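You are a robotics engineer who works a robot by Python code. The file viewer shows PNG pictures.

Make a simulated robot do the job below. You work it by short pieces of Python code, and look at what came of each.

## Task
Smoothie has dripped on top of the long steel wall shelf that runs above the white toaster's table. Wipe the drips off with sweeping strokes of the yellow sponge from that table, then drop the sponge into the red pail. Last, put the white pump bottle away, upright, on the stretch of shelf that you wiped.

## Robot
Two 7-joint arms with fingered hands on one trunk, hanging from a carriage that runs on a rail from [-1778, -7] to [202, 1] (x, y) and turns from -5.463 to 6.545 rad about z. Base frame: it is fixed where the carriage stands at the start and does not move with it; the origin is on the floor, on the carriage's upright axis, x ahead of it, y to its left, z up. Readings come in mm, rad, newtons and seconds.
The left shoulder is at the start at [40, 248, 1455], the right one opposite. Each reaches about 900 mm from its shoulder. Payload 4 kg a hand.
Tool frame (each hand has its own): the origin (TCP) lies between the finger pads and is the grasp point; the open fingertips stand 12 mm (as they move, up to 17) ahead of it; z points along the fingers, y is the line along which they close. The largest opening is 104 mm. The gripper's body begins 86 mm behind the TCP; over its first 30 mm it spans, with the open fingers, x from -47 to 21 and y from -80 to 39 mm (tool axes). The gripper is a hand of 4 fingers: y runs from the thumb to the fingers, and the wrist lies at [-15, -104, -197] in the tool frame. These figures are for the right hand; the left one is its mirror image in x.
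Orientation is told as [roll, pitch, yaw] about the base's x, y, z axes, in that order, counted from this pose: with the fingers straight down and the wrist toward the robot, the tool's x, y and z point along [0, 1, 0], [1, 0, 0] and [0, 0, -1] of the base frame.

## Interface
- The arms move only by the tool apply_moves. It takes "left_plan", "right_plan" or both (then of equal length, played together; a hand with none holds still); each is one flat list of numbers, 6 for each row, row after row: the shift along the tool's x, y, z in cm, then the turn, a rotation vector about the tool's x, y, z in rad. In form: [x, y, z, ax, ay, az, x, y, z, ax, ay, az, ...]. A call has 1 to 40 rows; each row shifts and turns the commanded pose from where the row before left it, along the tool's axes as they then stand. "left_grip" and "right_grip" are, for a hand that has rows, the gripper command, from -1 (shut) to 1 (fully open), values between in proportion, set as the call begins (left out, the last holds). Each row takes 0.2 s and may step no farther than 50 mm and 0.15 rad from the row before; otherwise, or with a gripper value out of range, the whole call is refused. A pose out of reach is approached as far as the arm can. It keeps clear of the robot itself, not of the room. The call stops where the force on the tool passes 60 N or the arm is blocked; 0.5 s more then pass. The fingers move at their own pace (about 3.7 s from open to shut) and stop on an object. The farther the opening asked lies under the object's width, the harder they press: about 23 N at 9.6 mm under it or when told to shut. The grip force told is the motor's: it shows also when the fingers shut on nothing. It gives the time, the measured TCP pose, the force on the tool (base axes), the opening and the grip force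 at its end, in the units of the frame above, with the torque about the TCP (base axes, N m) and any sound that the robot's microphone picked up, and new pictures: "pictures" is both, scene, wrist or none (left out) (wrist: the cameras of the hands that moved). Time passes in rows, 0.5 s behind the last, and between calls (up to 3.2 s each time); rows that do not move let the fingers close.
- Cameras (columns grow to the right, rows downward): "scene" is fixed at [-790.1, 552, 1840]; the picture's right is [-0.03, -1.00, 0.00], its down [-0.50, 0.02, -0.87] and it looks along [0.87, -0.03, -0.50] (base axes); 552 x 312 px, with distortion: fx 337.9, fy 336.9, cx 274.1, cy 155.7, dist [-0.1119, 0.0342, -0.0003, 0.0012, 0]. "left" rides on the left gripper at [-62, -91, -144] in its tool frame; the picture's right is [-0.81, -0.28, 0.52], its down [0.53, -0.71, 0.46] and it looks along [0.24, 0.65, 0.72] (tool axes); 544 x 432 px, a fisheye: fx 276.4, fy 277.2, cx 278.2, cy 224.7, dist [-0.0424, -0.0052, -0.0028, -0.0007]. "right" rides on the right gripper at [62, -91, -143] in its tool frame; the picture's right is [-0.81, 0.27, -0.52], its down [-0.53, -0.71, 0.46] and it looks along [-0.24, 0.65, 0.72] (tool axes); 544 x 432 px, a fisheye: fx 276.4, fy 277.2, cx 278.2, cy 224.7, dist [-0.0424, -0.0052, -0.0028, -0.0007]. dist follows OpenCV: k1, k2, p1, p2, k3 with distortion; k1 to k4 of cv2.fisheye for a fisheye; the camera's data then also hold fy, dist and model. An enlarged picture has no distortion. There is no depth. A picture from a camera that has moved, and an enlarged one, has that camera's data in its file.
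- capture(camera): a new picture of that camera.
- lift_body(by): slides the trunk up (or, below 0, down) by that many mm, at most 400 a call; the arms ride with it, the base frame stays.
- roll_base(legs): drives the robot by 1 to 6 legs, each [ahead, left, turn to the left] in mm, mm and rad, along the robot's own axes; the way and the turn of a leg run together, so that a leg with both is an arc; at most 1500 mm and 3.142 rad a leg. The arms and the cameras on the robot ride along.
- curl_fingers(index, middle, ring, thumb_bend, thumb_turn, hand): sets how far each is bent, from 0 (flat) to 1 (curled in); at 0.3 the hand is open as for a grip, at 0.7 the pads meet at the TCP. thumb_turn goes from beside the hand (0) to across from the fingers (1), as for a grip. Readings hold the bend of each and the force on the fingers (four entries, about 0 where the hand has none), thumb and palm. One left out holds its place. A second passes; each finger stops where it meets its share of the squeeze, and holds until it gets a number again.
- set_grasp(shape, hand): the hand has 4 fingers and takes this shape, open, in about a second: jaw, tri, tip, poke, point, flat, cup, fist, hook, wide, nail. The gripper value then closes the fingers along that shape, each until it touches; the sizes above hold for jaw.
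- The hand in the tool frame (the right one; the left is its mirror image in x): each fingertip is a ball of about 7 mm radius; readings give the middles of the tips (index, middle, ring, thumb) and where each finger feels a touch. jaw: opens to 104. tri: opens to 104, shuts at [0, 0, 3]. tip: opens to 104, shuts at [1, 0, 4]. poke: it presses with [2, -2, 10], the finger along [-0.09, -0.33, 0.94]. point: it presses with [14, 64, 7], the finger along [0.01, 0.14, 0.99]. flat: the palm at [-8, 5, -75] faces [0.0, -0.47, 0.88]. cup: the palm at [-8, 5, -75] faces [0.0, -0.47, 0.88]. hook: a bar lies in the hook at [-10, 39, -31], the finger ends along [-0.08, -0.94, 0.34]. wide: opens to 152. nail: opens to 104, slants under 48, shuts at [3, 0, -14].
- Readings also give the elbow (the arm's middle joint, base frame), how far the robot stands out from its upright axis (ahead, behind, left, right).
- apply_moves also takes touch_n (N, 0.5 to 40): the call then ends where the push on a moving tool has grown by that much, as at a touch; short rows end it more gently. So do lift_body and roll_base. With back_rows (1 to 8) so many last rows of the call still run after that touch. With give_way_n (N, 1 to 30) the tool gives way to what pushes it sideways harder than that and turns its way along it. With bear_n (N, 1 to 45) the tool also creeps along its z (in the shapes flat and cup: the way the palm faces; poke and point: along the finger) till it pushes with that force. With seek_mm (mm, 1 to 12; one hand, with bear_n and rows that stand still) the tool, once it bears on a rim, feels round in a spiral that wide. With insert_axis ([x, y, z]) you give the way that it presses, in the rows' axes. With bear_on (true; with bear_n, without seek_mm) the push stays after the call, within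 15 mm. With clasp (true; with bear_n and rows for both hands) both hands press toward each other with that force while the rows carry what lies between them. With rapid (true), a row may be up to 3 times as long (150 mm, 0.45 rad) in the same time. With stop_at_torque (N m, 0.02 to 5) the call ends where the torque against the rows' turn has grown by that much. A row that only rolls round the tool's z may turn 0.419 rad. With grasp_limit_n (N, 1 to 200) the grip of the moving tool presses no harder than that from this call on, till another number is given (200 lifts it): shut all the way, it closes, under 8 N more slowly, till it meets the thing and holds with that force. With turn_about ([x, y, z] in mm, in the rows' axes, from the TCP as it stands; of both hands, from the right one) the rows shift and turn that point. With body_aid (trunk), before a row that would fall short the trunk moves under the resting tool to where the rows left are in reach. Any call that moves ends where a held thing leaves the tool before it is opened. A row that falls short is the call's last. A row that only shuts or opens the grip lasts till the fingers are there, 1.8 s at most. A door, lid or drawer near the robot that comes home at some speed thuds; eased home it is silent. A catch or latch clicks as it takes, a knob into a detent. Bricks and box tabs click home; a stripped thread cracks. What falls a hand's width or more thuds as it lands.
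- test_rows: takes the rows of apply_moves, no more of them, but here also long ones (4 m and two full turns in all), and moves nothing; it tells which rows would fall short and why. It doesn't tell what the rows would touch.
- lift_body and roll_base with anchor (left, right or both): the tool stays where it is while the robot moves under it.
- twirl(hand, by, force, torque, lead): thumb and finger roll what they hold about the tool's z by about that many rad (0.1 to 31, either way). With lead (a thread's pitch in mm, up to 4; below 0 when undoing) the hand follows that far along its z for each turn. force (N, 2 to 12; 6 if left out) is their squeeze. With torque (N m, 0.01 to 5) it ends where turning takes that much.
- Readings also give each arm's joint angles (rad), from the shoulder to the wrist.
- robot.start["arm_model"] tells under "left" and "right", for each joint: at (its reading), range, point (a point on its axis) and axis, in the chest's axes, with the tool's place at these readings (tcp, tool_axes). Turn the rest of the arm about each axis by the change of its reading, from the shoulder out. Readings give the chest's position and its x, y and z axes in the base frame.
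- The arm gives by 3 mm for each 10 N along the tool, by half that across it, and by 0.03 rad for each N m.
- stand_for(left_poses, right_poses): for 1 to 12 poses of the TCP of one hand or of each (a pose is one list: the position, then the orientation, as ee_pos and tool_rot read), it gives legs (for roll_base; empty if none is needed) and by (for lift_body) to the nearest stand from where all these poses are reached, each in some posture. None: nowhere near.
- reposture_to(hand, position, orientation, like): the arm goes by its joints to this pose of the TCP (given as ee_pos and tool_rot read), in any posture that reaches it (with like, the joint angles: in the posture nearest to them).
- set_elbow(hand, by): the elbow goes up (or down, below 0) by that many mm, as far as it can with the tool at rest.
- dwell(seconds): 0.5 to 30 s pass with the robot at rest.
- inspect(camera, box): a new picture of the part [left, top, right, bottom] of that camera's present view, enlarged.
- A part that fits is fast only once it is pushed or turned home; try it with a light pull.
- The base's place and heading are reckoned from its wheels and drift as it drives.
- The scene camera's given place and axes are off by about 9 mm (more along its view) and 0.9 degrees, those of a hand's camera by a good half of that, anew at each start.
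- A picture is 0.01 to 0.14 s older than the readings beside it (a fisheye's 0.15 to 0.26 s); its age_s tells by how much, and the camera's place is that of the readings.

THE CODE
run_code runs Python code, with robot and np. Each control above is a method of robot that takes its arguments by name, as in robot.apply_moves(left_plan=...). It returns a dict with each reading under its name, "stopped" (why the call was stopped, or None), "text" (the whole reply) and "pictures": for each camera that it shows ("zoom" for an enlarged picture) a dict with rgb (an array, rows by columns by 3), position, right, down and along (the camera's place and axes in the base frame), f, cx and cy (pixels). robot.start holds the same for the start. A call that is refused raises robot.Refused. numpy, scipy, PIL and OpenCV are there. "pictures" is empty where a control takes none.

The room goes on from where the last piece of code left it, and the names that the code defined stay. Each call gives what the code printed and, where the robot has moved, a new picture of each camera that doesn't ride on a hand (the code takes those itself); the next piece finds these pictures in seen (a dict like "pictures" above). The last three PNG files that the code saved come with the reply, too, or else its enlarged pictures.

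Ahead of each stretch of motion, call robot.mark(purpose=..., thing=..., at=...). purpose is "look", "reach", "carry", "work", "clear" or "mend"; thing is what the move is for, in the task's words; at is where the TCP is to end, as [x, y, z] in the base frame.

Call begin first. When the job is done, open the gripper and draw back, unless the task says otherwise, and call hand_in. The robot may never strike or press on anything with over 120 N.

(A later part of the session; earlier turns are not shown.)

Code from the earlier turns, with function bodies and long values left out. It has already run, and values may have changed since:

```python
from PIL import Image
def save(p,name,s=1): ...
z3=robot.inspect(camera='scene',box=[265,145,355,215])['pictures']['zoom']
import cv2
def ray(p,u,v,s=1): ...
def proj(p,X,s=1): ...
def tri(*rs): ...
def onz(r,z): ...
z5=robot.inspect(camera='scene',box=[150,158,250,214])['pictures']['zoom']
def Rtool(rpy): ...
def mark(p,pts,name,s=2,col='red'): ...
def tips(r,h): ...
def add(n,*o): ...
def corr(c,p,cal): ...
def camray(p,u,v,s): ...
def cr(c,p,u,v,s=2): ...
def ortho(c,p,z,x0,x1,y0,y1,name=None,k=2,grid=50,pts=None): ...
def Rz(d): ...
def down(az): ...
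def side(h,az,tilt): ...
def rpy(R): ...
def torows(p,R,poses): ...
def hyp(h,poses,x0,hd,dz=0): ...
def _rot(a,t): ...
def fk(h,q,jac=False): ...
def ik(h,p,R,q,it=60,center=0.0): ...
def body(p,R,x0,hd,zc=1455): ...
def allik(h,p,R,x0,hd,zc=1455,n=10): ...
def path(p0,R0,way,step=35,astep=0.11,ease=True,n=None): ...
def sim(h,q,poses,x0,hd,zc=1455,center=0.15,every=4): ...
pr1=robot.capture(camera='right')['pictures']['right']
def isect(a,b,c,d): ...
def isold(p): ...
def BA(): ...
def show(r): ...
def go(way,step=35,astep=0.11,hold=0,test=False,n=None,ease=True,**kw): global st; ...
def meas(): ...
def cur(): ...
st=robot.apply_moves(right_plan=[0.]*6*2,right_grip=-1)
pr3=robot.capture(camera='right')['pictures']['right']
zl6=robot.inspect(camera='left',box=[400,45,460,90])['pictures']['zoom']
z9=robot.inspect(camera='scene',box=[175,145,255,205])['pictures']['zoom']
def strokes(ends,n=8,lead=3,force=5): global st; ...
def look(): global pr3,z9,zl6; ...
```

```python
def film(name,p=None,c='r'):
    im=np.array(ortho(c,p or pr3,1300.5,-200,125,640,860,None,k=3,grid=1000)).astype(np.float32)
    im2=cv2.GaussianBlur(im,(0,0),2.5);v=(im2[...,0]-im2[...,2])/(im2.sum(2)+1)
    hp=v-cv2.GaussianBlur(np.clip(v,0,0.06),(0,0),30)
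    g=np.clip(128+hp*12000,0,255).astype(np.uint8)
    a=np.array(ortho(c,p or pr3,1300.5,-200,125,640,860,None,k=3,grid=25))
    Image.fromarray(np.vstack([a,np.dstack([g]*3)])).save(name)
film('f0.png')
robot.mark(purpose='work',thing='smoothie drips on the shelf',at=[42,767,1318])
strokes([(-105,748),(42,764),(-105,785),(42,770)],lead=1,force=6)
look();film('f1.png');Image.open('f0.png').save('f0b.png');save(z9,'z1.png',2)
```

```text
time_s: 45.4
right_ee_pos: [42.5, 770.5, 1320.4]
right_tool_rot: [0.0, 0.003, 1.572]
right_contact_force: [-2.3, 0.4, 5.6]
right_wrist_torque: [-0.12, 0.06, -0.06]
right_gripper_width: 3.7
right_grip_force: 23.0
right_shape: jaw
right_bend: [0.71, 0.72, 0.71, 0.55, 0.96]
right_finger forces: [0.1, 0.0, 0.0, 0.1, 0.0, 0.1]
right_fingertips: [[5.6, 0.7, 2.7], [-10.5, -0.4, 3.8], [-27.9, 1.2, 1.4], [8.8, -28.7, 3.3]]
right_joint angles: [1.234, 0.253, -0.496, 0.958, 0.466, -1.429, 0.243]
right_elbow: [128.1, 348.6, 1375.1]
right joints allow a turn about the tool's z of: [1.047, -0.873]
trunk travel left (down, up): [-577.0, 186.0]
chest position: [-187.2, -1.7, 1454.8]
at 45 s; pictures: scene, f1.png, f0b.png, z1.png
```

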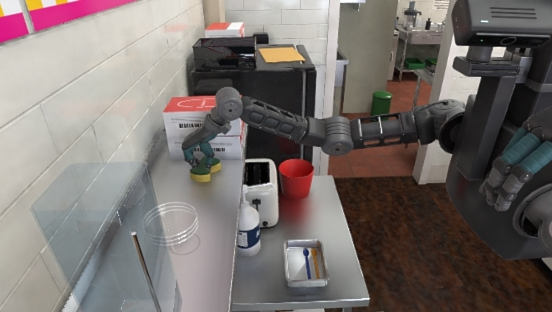

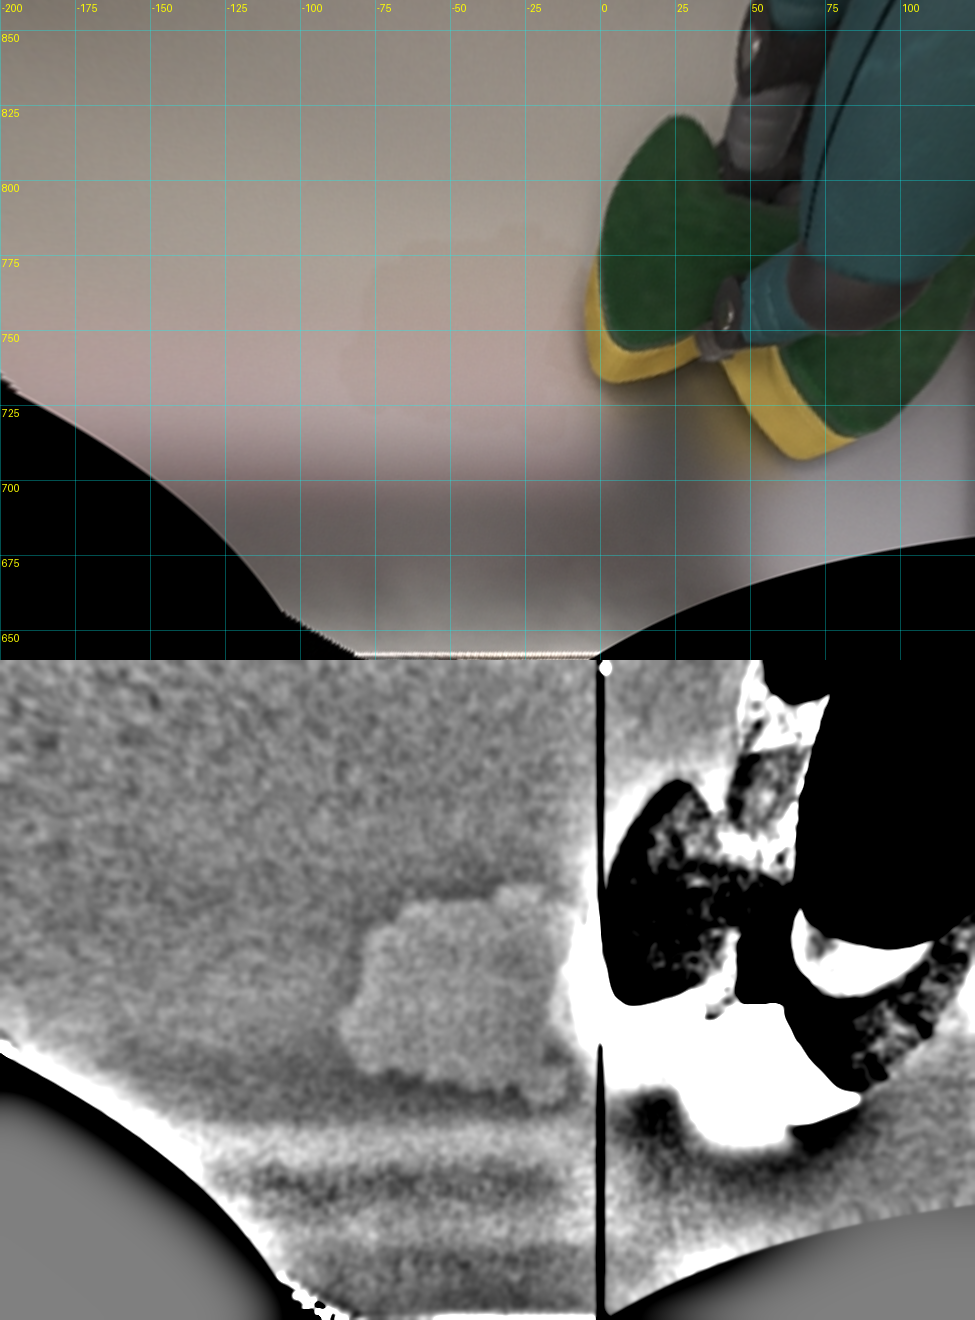

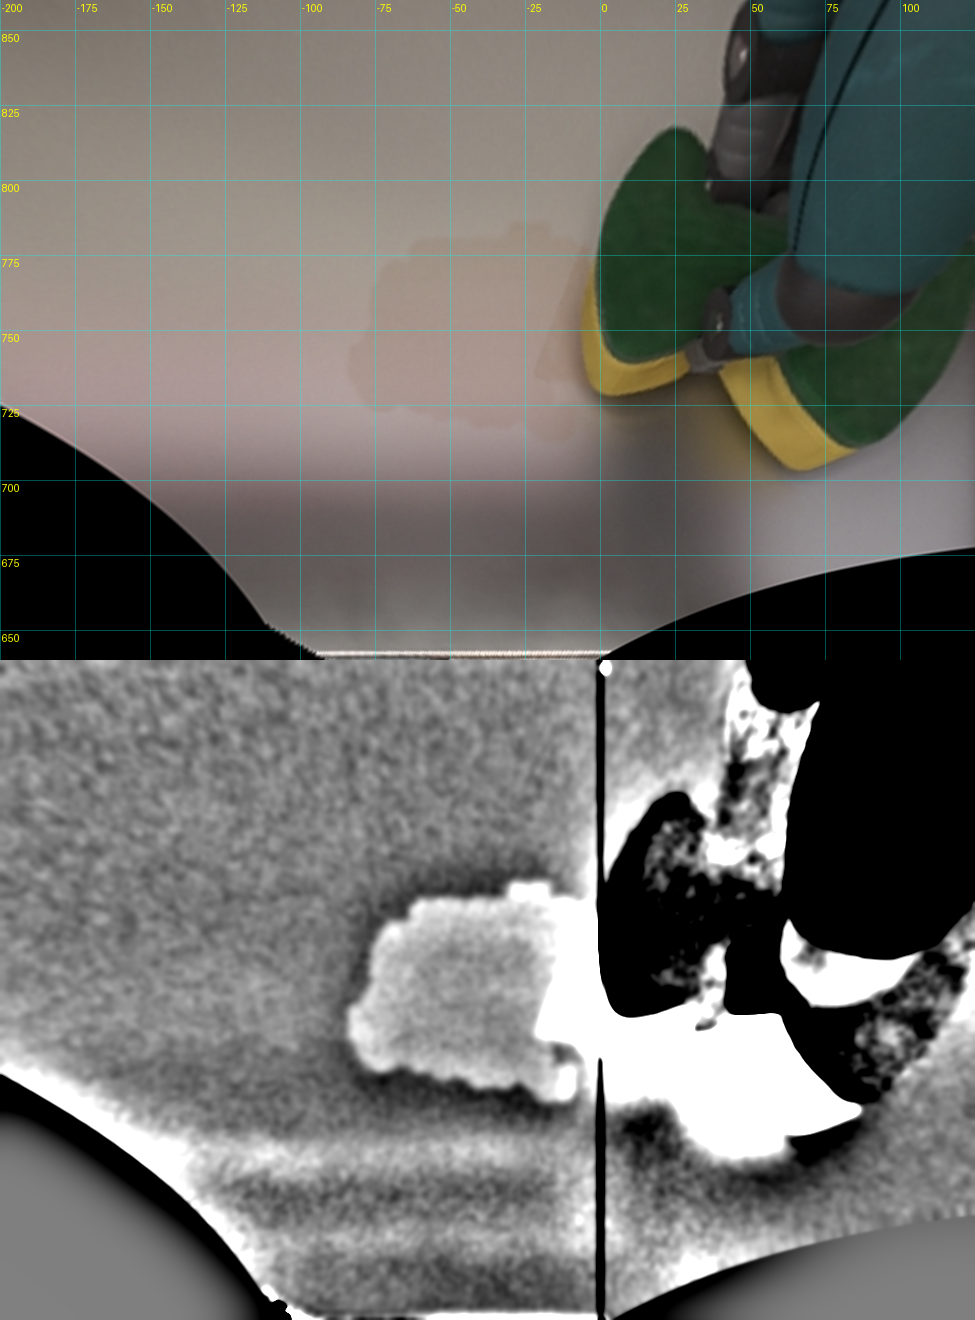

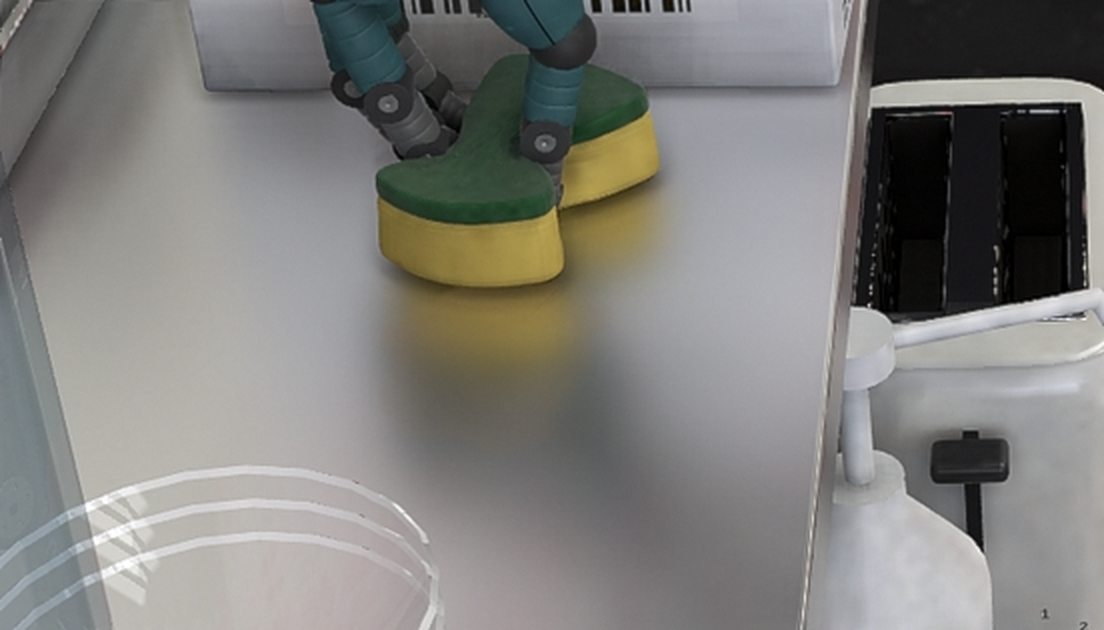

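```python
robot.mark(purpose='work',thing='smoothie drips on the shelf',at=[45,756,1319])
strokes([(-105,780),(45,766),(-105,746),(45,758)],lead=1,force=6)
look();save(z9,'z1.png',2);save(zl6,'z2.png',1.6);film('f1.png')
```

```text
time_s: 52.5
right_ee_pos: [44.7, 757.6, 1319.0]
right_tool_rot: [0.0, 0.004, 1.572]
right_contact_force: [-3.2, -0.1, 5.7]
right_wrist_torque: [-0.09, 0.04, -0.05]
right_gripper_width: 3.7
right_grip_force: 22.6
right_shape: jaw
right_bend: [0.71, 0.72, 0.71, 0.55, 0.96]
right_finger forces: [0.1, 0.0, 0.0, 0.0, 0.0, 0.0]
right_fingertips: [[5.6, 0.7, 2.7], [-10.5, -0.4, 3.8], [-27.9, 1.2, 1.4], [8.8, -28.7, 3.3]]
right_joint angles: [1.182, 0.253, -0.436, 1.045, 0.426, -1.48, 0.236]
right_elbow: [127.1, 346.9, 1361.1]
right joints allow a turn about the tool's z of: [1.222, -0.873]
trunk travel left (down, up): [-577.0, 186.0]
chest position: [-187.3, -1.7, 1454.8]
at 52 s; pictures: scene, z1.png, z2.png, f1.png
```

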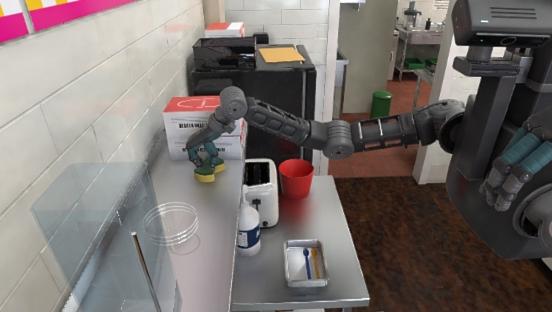

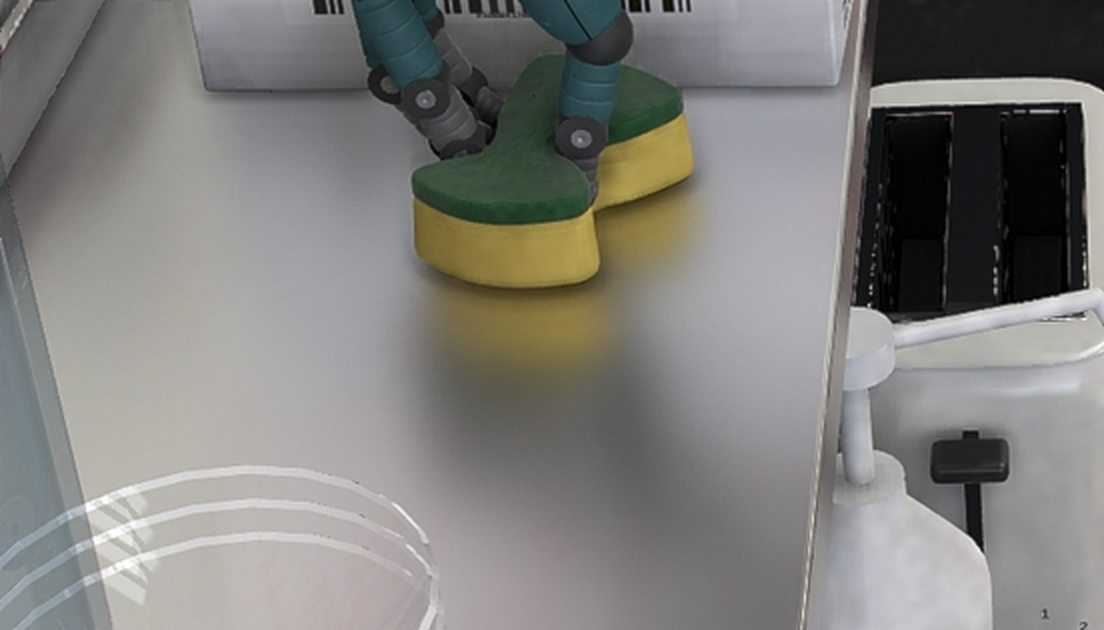

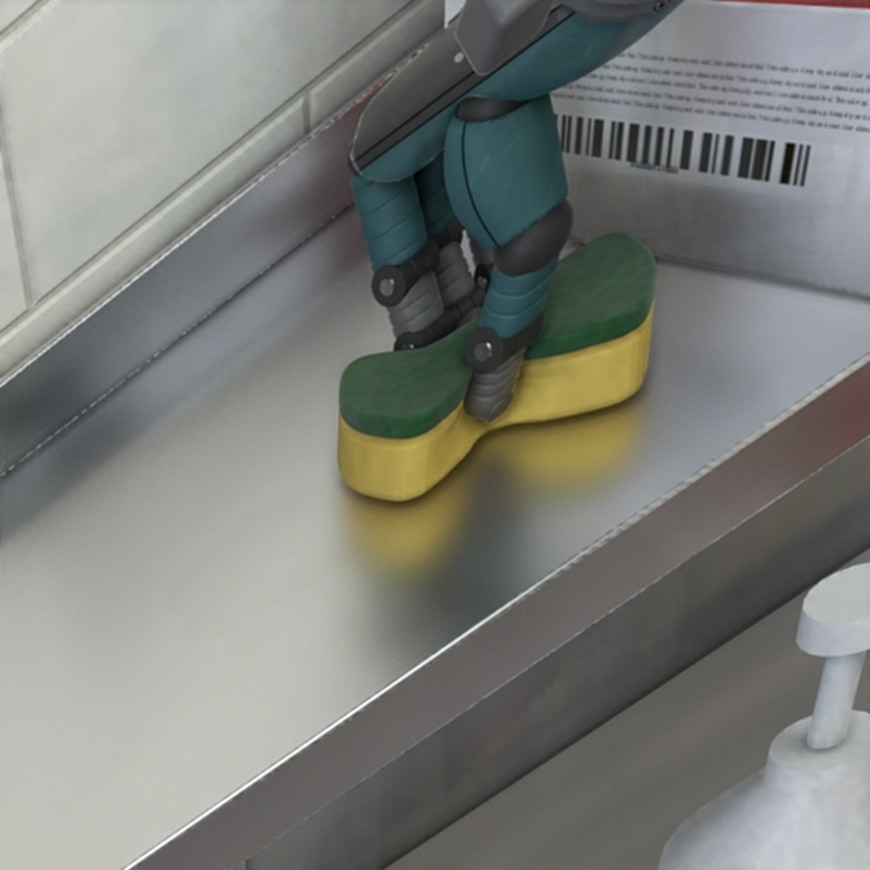

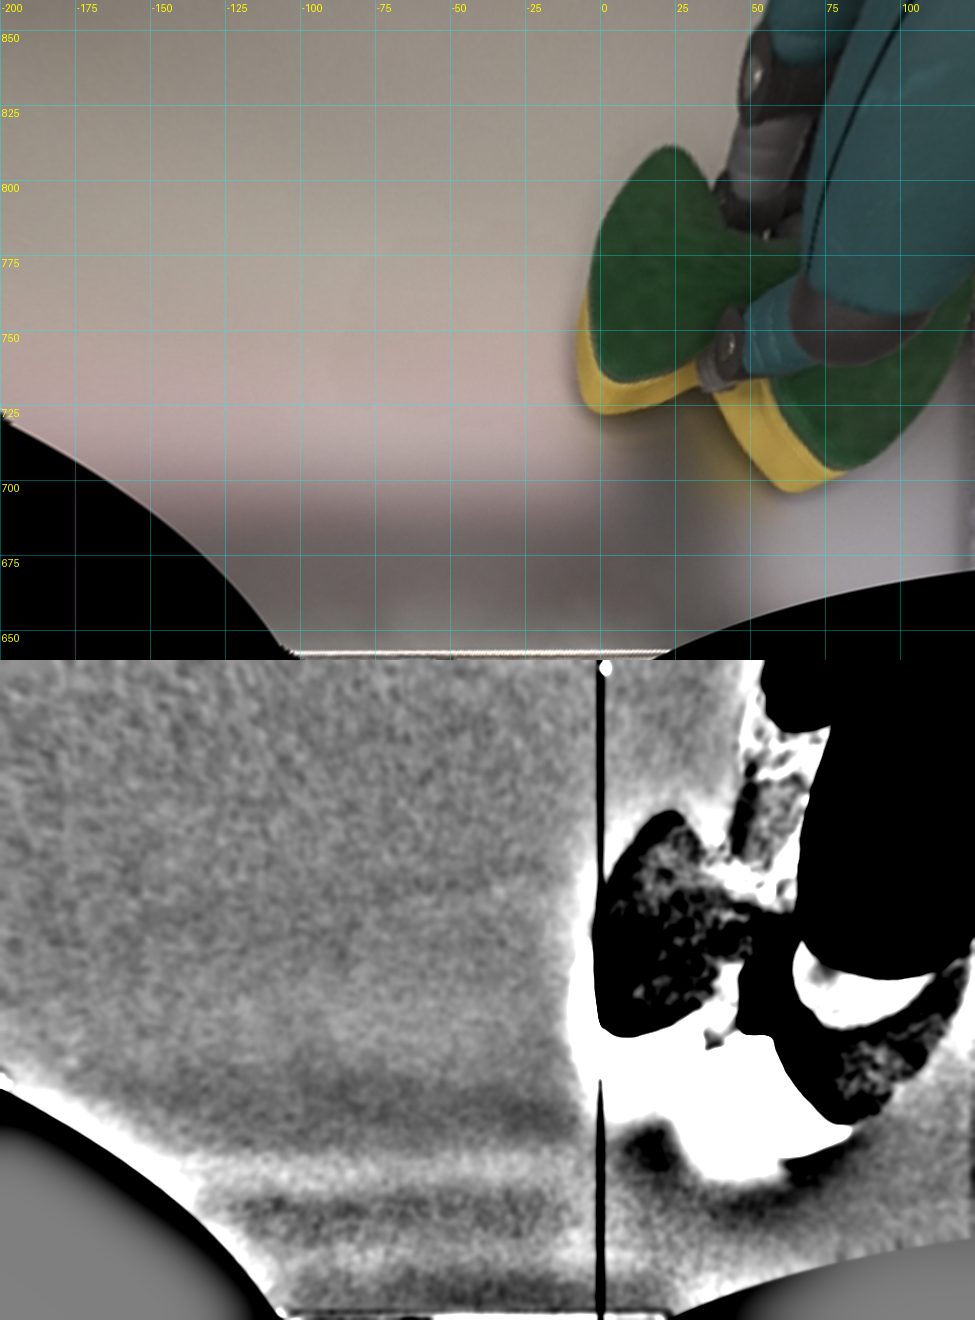

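```python
robot.mark(purpose='carry',thing='yellow sponge to the red pail',at=[489,450,1070])
r=go([([40,745,1358],down(90)),([42,590,1372],down(90))],step=34)
look()
ims=[robot.capture(camera='right')['pictures']['right']['rgb'].astype(float) for i in range(4)]
pr3=dict(pr3);pr3['rgb']=np.mean(ims,0).round().astype(np.uint8)
save(z9,'z1.png',2);save(pr3,'r.png',1.8);film('f1.png')
```

```text
time_s: 54.6
right_ee_pos: [45.3, 589.2, 1368.8]
right_tool_rot: [-0.004, 0.001, 1.568]
right_contact_force: [-0.7, 0.3, 0.2]
right_wrist_torque: [0.03, 0.02, 0.03]
right_gripper_width: 3.2
right_grip_force: 23.1
right_shape: jaw
right_bend: [0.71, 0.72, 0.71, 0.55, 0.96]
right_finger forces: [0.1, 0.0, 0.0, 0.0, 0.0, 0.0]
right_fingertips: [[5.6, 0.7, 2.7], [-10.5, -0.4, 3.8], [-27.9, 1.2, 1.4], [8.8, -28.7, 3.3]]
right_joint angles: [0.925, 0.454, -0.339, 1.843, 0.545, -1.93, 0.449]
right_elbow: [191.8, 295.8, 1297.0]
right joints allow a turn about the tool's z of: [2.443, -2.443]
trunk travel left (down, up): [-577.0, 186.0]
chest position: [-187.1, -2.1, 1454.6]
at 55 s; pictures: scene, z1.png, r.png, f1.png
```

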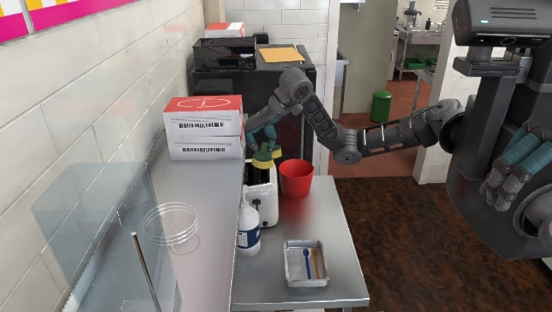

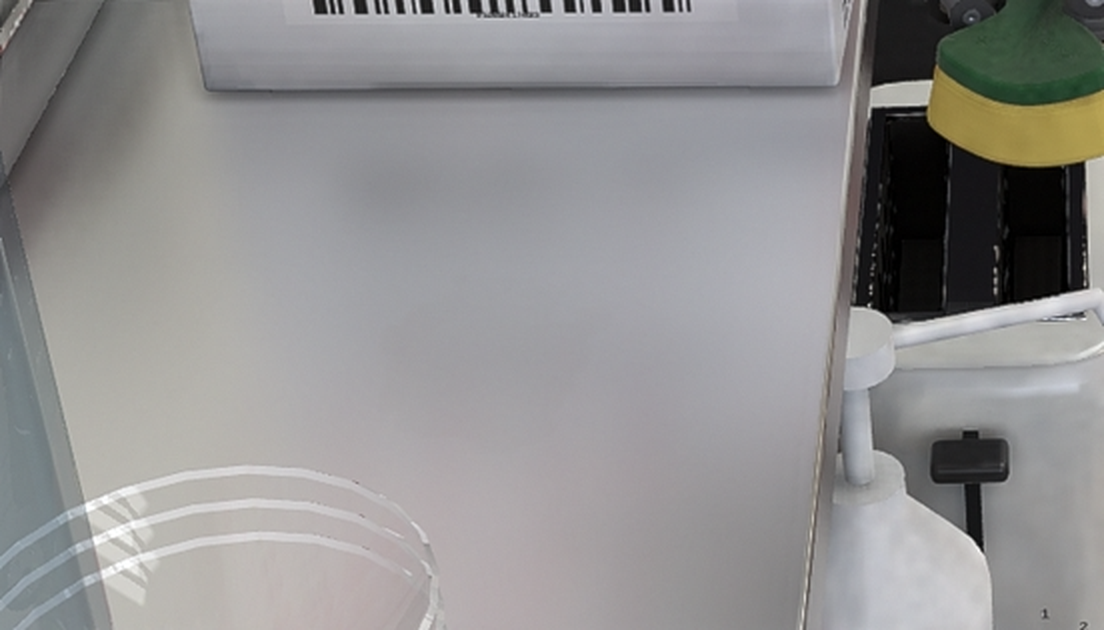

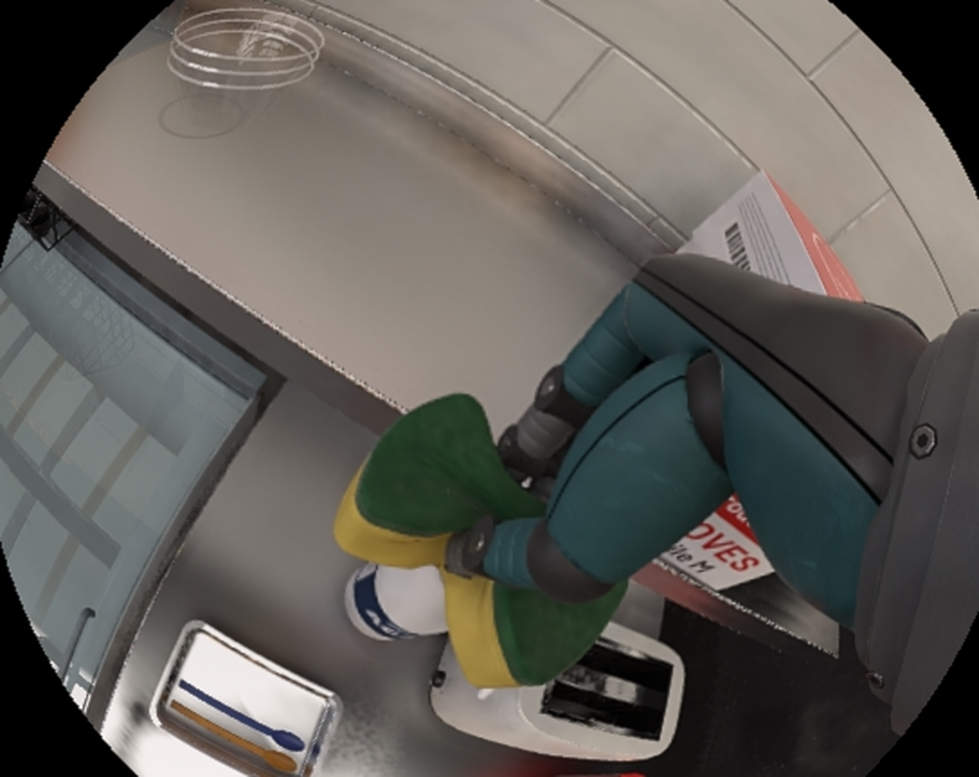

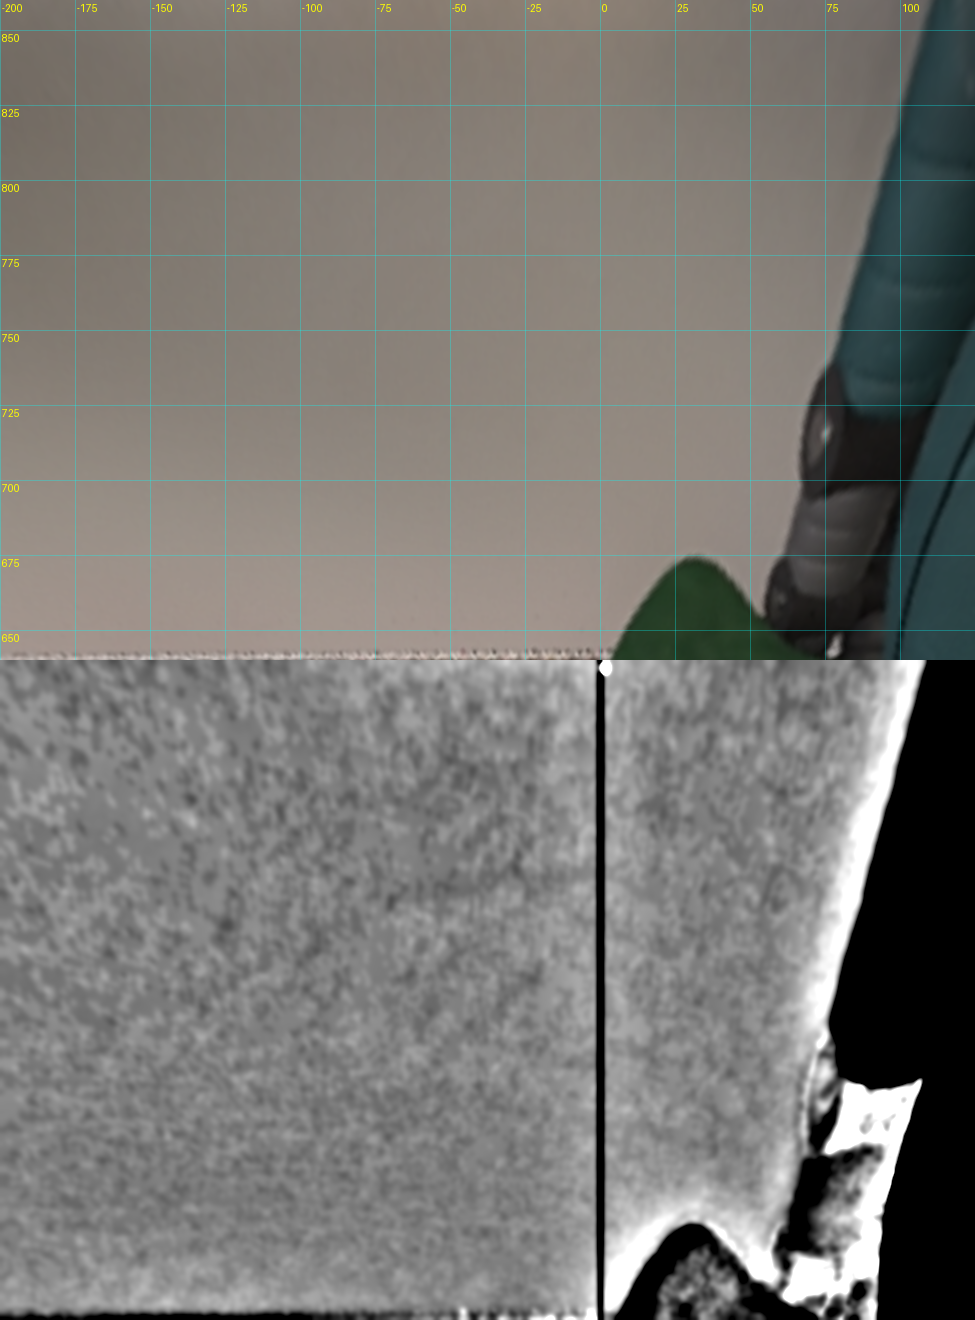

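```python
zs=[robot.inspect(camera='scene',box=[150,158,250,214])['pictures']['zoom']['rgb'].astype(np.float32) for i in range(4)]
a=np.mean(zs,0)
def enh(a,k=25):
    b=cv2.GaussianBlur(a,(0,0),1.5);return np.clip(128+(b-cv2.GaussianBlur(a,(0,0),14))*k,0,255).astype(np.uint8)
Image.fromarray(np.vstack([np.hstack([z5['rgb'],a.astype(np.uint8)]),np.hstack([enh(z5['rgb'].astype(np.float32)),enh(a)])])).save('z1.png')
za=robot.inspect(camera='left',box=[215,60,385,200])['pictures']['zoom'];save(za,'z2.png',1.8)
zb=robot.inspect(camera='scene',box=[60,215,240,312])['pictures']['zoom'];save(zb,'z3.png',2)
for z in (1030,1035,1040):
    for c,p,P in (('s',z3,[(273,208),(428,126),(585,208),(430,292),(310,262),(545,152)]),('r',pr1,[(570,325),(509,380),(530,455),(600,520),(525,340),(620,340)])):
        Q=np.array([onz(cr(c,p,*a),z)[:2] for a in P])
        sol=np.linalg.lstsq(np.c_[2*Q,np.ones(len(Q))],(Q**2).sum(1),rcond=None)[0]
        print(z,c,sol[:2],np.sqrt(sol[2]+sol[:2]@sol[:2]))
topail=[([200,535,1340],down(90)),([390,470,1200],down(90)),([486,452,1110],down(90)),([490,452,1062],down(90))]
go(topail,test=True)
```

```text
1030 s [494.9 436.8] 80.25308087288865
1030 r [489.9 441.6] 79.72992746766658
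1035 s [486.9 437.6] 79.76157600941465
1035 r [488.3 435.8] 78.05632419770441
1040 s [479.  438.3] 79.27007114594151
1040 r [486.6 430. ] 76.38272092774183
19 rows; every row is in reach
right fingertips at the last pose, as now bent (base frame): [[487.0, 454.0, 1062.0], [504.0, 452.0, 1061.0], [521.0, 454.0, 1064.0], [485.0, 425.0, 1062.0]]
at 55 s; pictures: scene, z1.png, z2.png, z3.png
```

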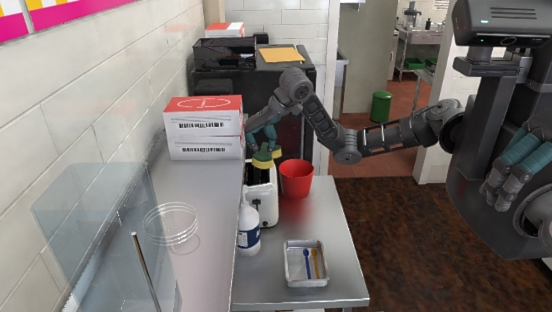

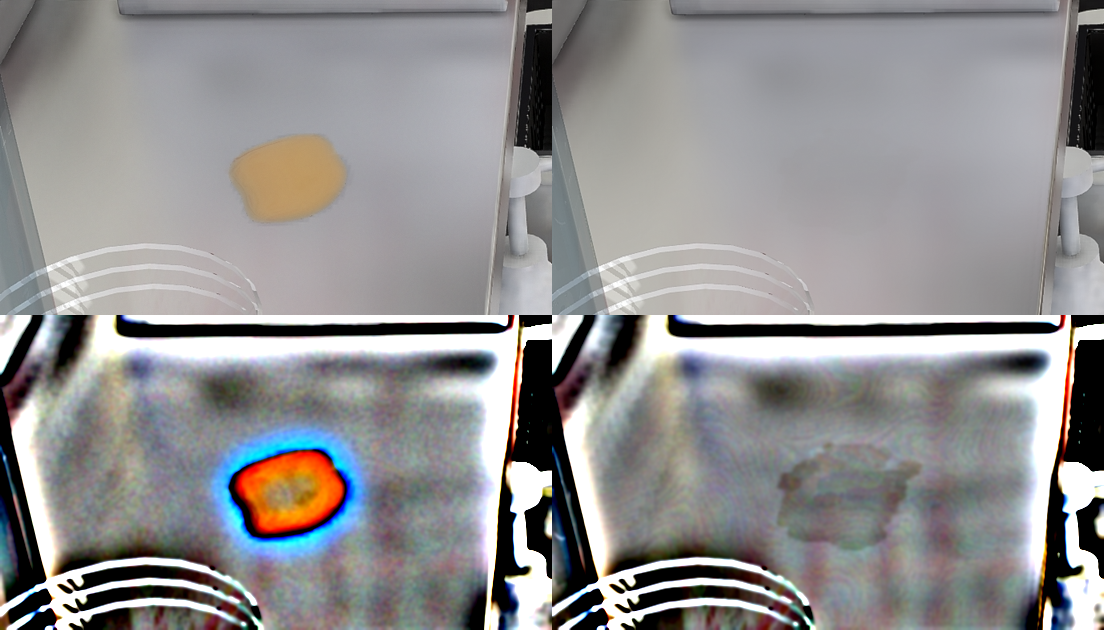

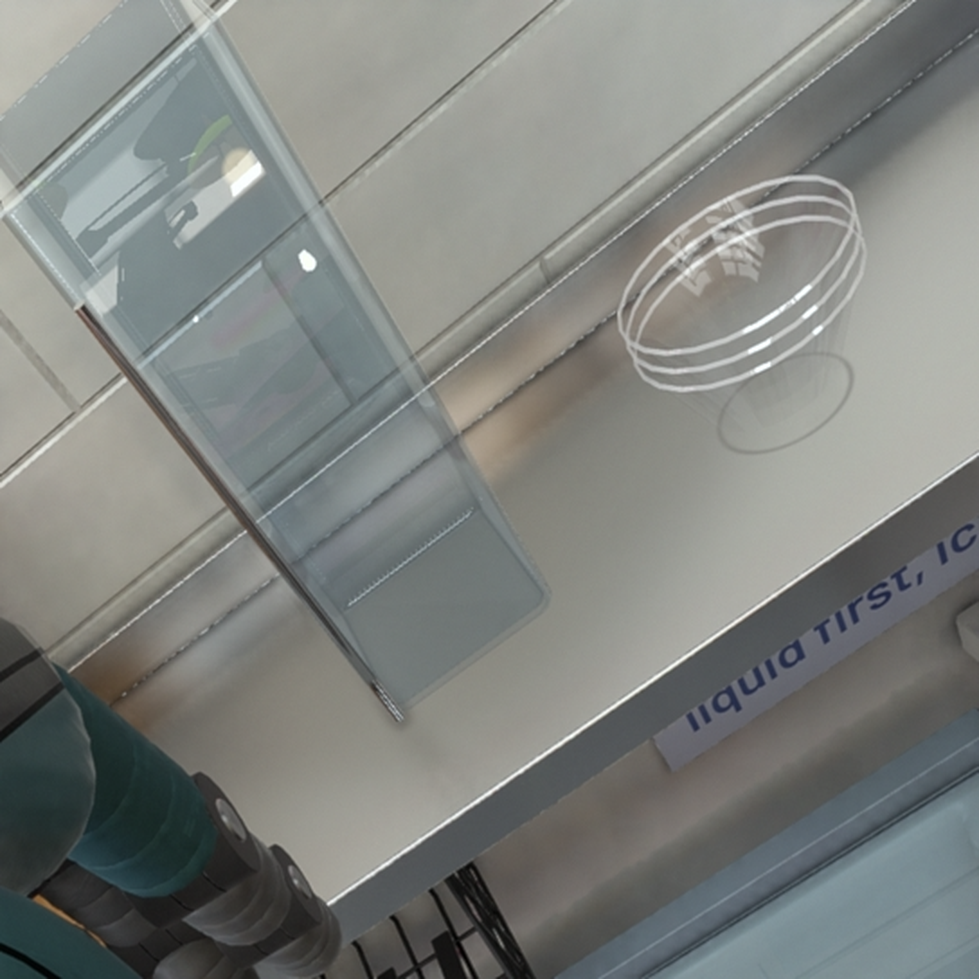

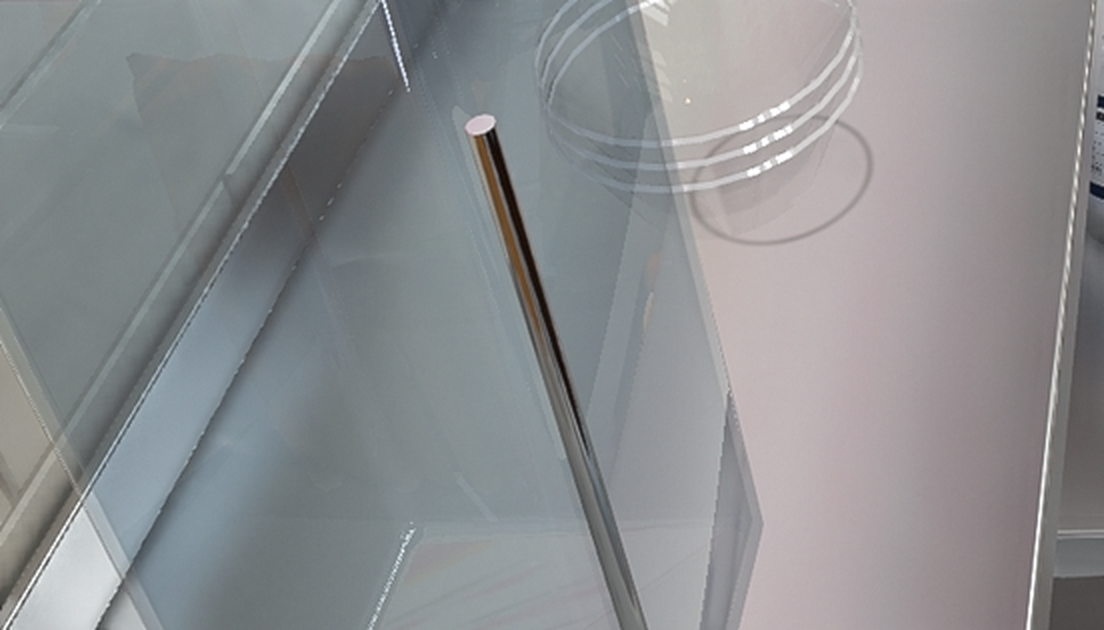

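```python
robot.mark(purpose='carry',thing='yellow sponge to the red pail',at=[488,447,1054])
r=go([([200,535,1340],down(90)),([390,468,1200],down(90)),([484,447,1110],down(90)),([488,447,1054],down(90))],step=34,hold=1)
print(meas()[0])
z9=robot.inspect(camera='scene',box=[260,135,340,205])['pictures']['zoom'];save(z9,'z1.png',2)
pr4=robot.capture(camera='right')['pictures']['right'];save(pr4,'r.png',2)
```

```text
time_s: 59.0
right_ee_pos: [489.4, 447.5, 1057.2]
right_tool_rot: [-0.004, 0.0, 1.574]
right_contact_force: [-0.1, 0.4, -0.3]
right_wrist_torque: [0.0, 0.01, 0.02]
right_gripper_width: 3.2
right_grip_force: 22.9
right_shape: jaw
right_bend: [0.71, 0.72, 0.71, 0.55, 0.96]
right_finger forces: [0.0, 0.0, 0.0, 0.1, 0.0, 0.0]
right_fingertips: [[5.6, 0.7, 2.7], [-10.5, -0.4, 3.8], [-27.9, 1.2, 1.4], [8.8, -28.7, 3.3]]
right_joint angles: [-0.065, 0.794, 0.527, 1.314, 1.061, -1.138, -0.611]
right_elbow: [301.8, 55.1, 1235.2]
right joints allow a turn about the tool's z of: [2.967, -1.047]
trunk travel left (down, up): [-577.0, 186.0]
chest position: [-187.2, -2.1, 1454.4]
[ 489.4  448.7 1057.9]
at 59 s; pictures: scene, z1.png, r.png
```

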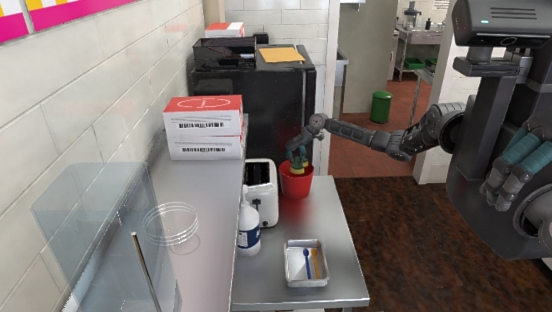

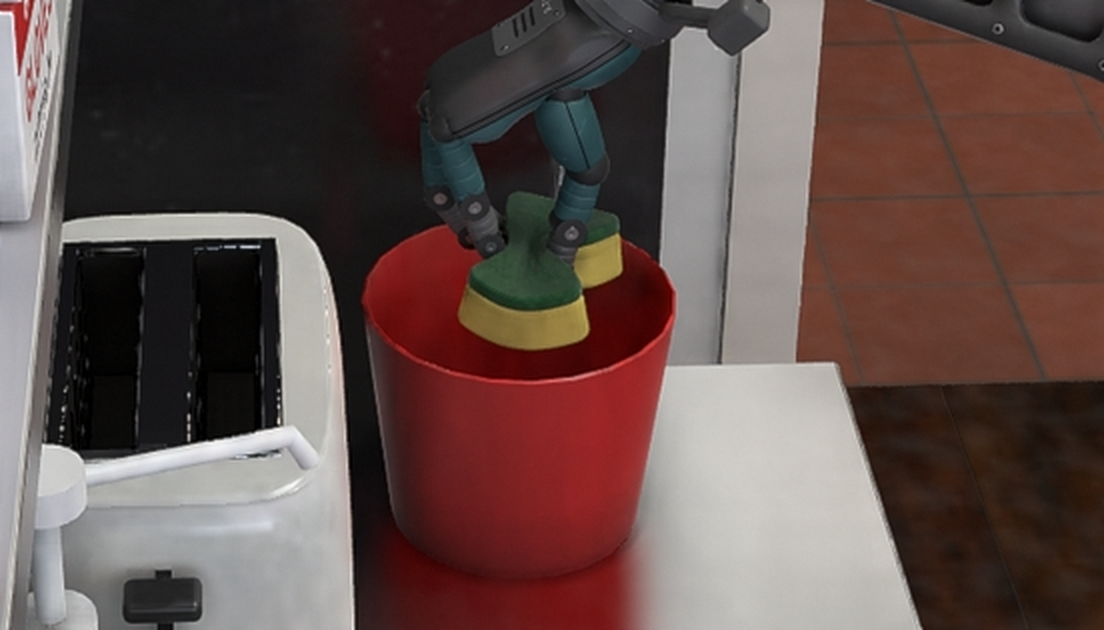

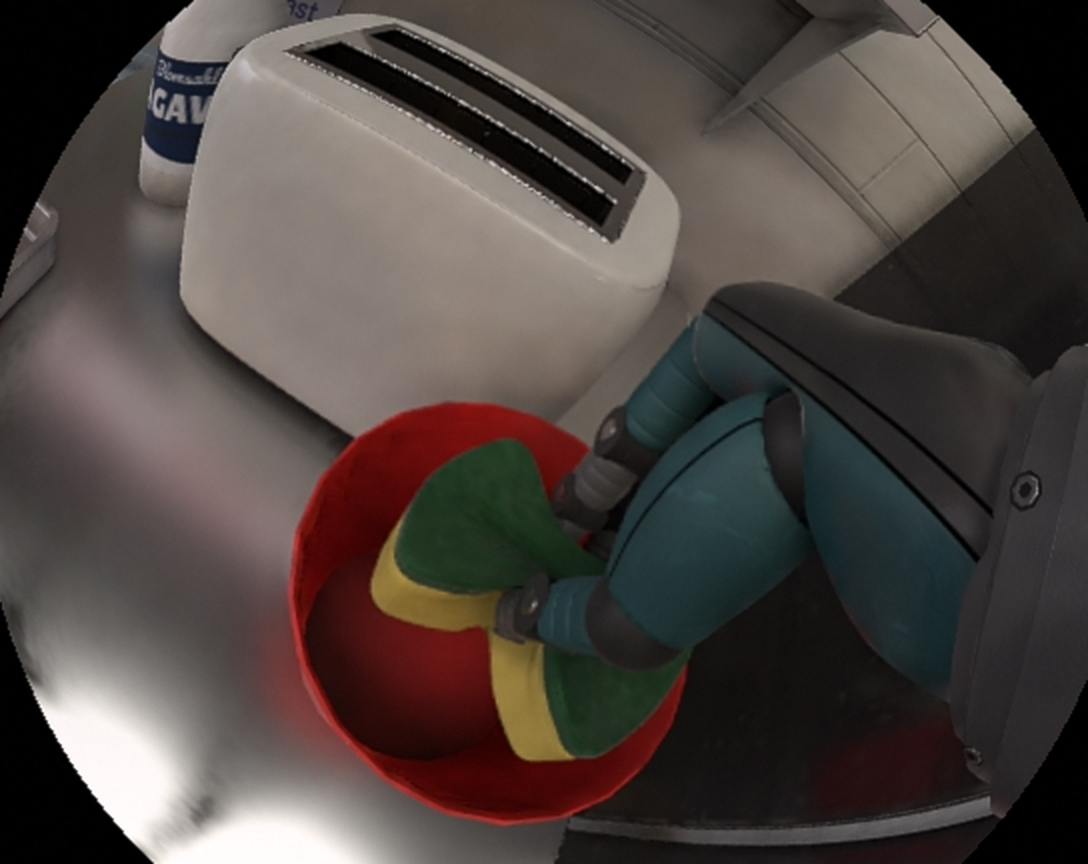

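```python
robot.mark(purpose='clear',thing='yellow sponge',at=[489,448,1057])
st=robot.apply_moves(right_plan=[0.]*6*2,right_grip=0.7);show(st)
z9=robot.inspect(camera='scene',box=[260,135,340,205])['pictures']['zoom'];save(z9,'z1.png',2)
pr4=robot.capture(camera='right')['pictures']['right'];save(pr4,'r.png',2)
zl7=robot.inspect(camera='left',box=[455,85,520,170])['pictures']['zoom'];save(zl7,'z2.png',2)
```

```text
time_s: 60.1
right_ee_pos: [489.5, 447.7, 1057.5]
right_tool_rot: [-0.005, 0.0, 1.574]
right_contact_force: [0.4, 0.6, -0.1]
right_mean force: [-0.09, -0.05, -0.18]
right_wrist_torque: [0.03, 0.01, 0.03]
right_gripper_width: 90.8
right_grip_force: 0.0
right_shape: jaw
right_bend: [0.35, 0.36, 0.36, 0.37, 0.98]
right_finger forces: [0.0, 0.0, 0.0, 0.1, 0.0, 0.0]
right_fingertips: [[5.7, 48.5, 6.0], [-11.0, 51.4, 4.0], [-27.6, 52.9, -0.5], [-0.5, -52.4, 3.1]]
right_joint angles: [-0.065, 0.794, 0.527, 1.316, 1.059, -1.138, -0.609]
right_elbow: [301.8, 55.1, 1235.2]
right joints allow a turn about the tool's z of: [2.967, -1.047]
trunk travel left (down, up): [-577.0, 186.0]
chest position: [-187.1, -2.1, 1454.4]
heard: thud
at 60 s; pictures: scene, z1.png, r.png, z2.png
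```

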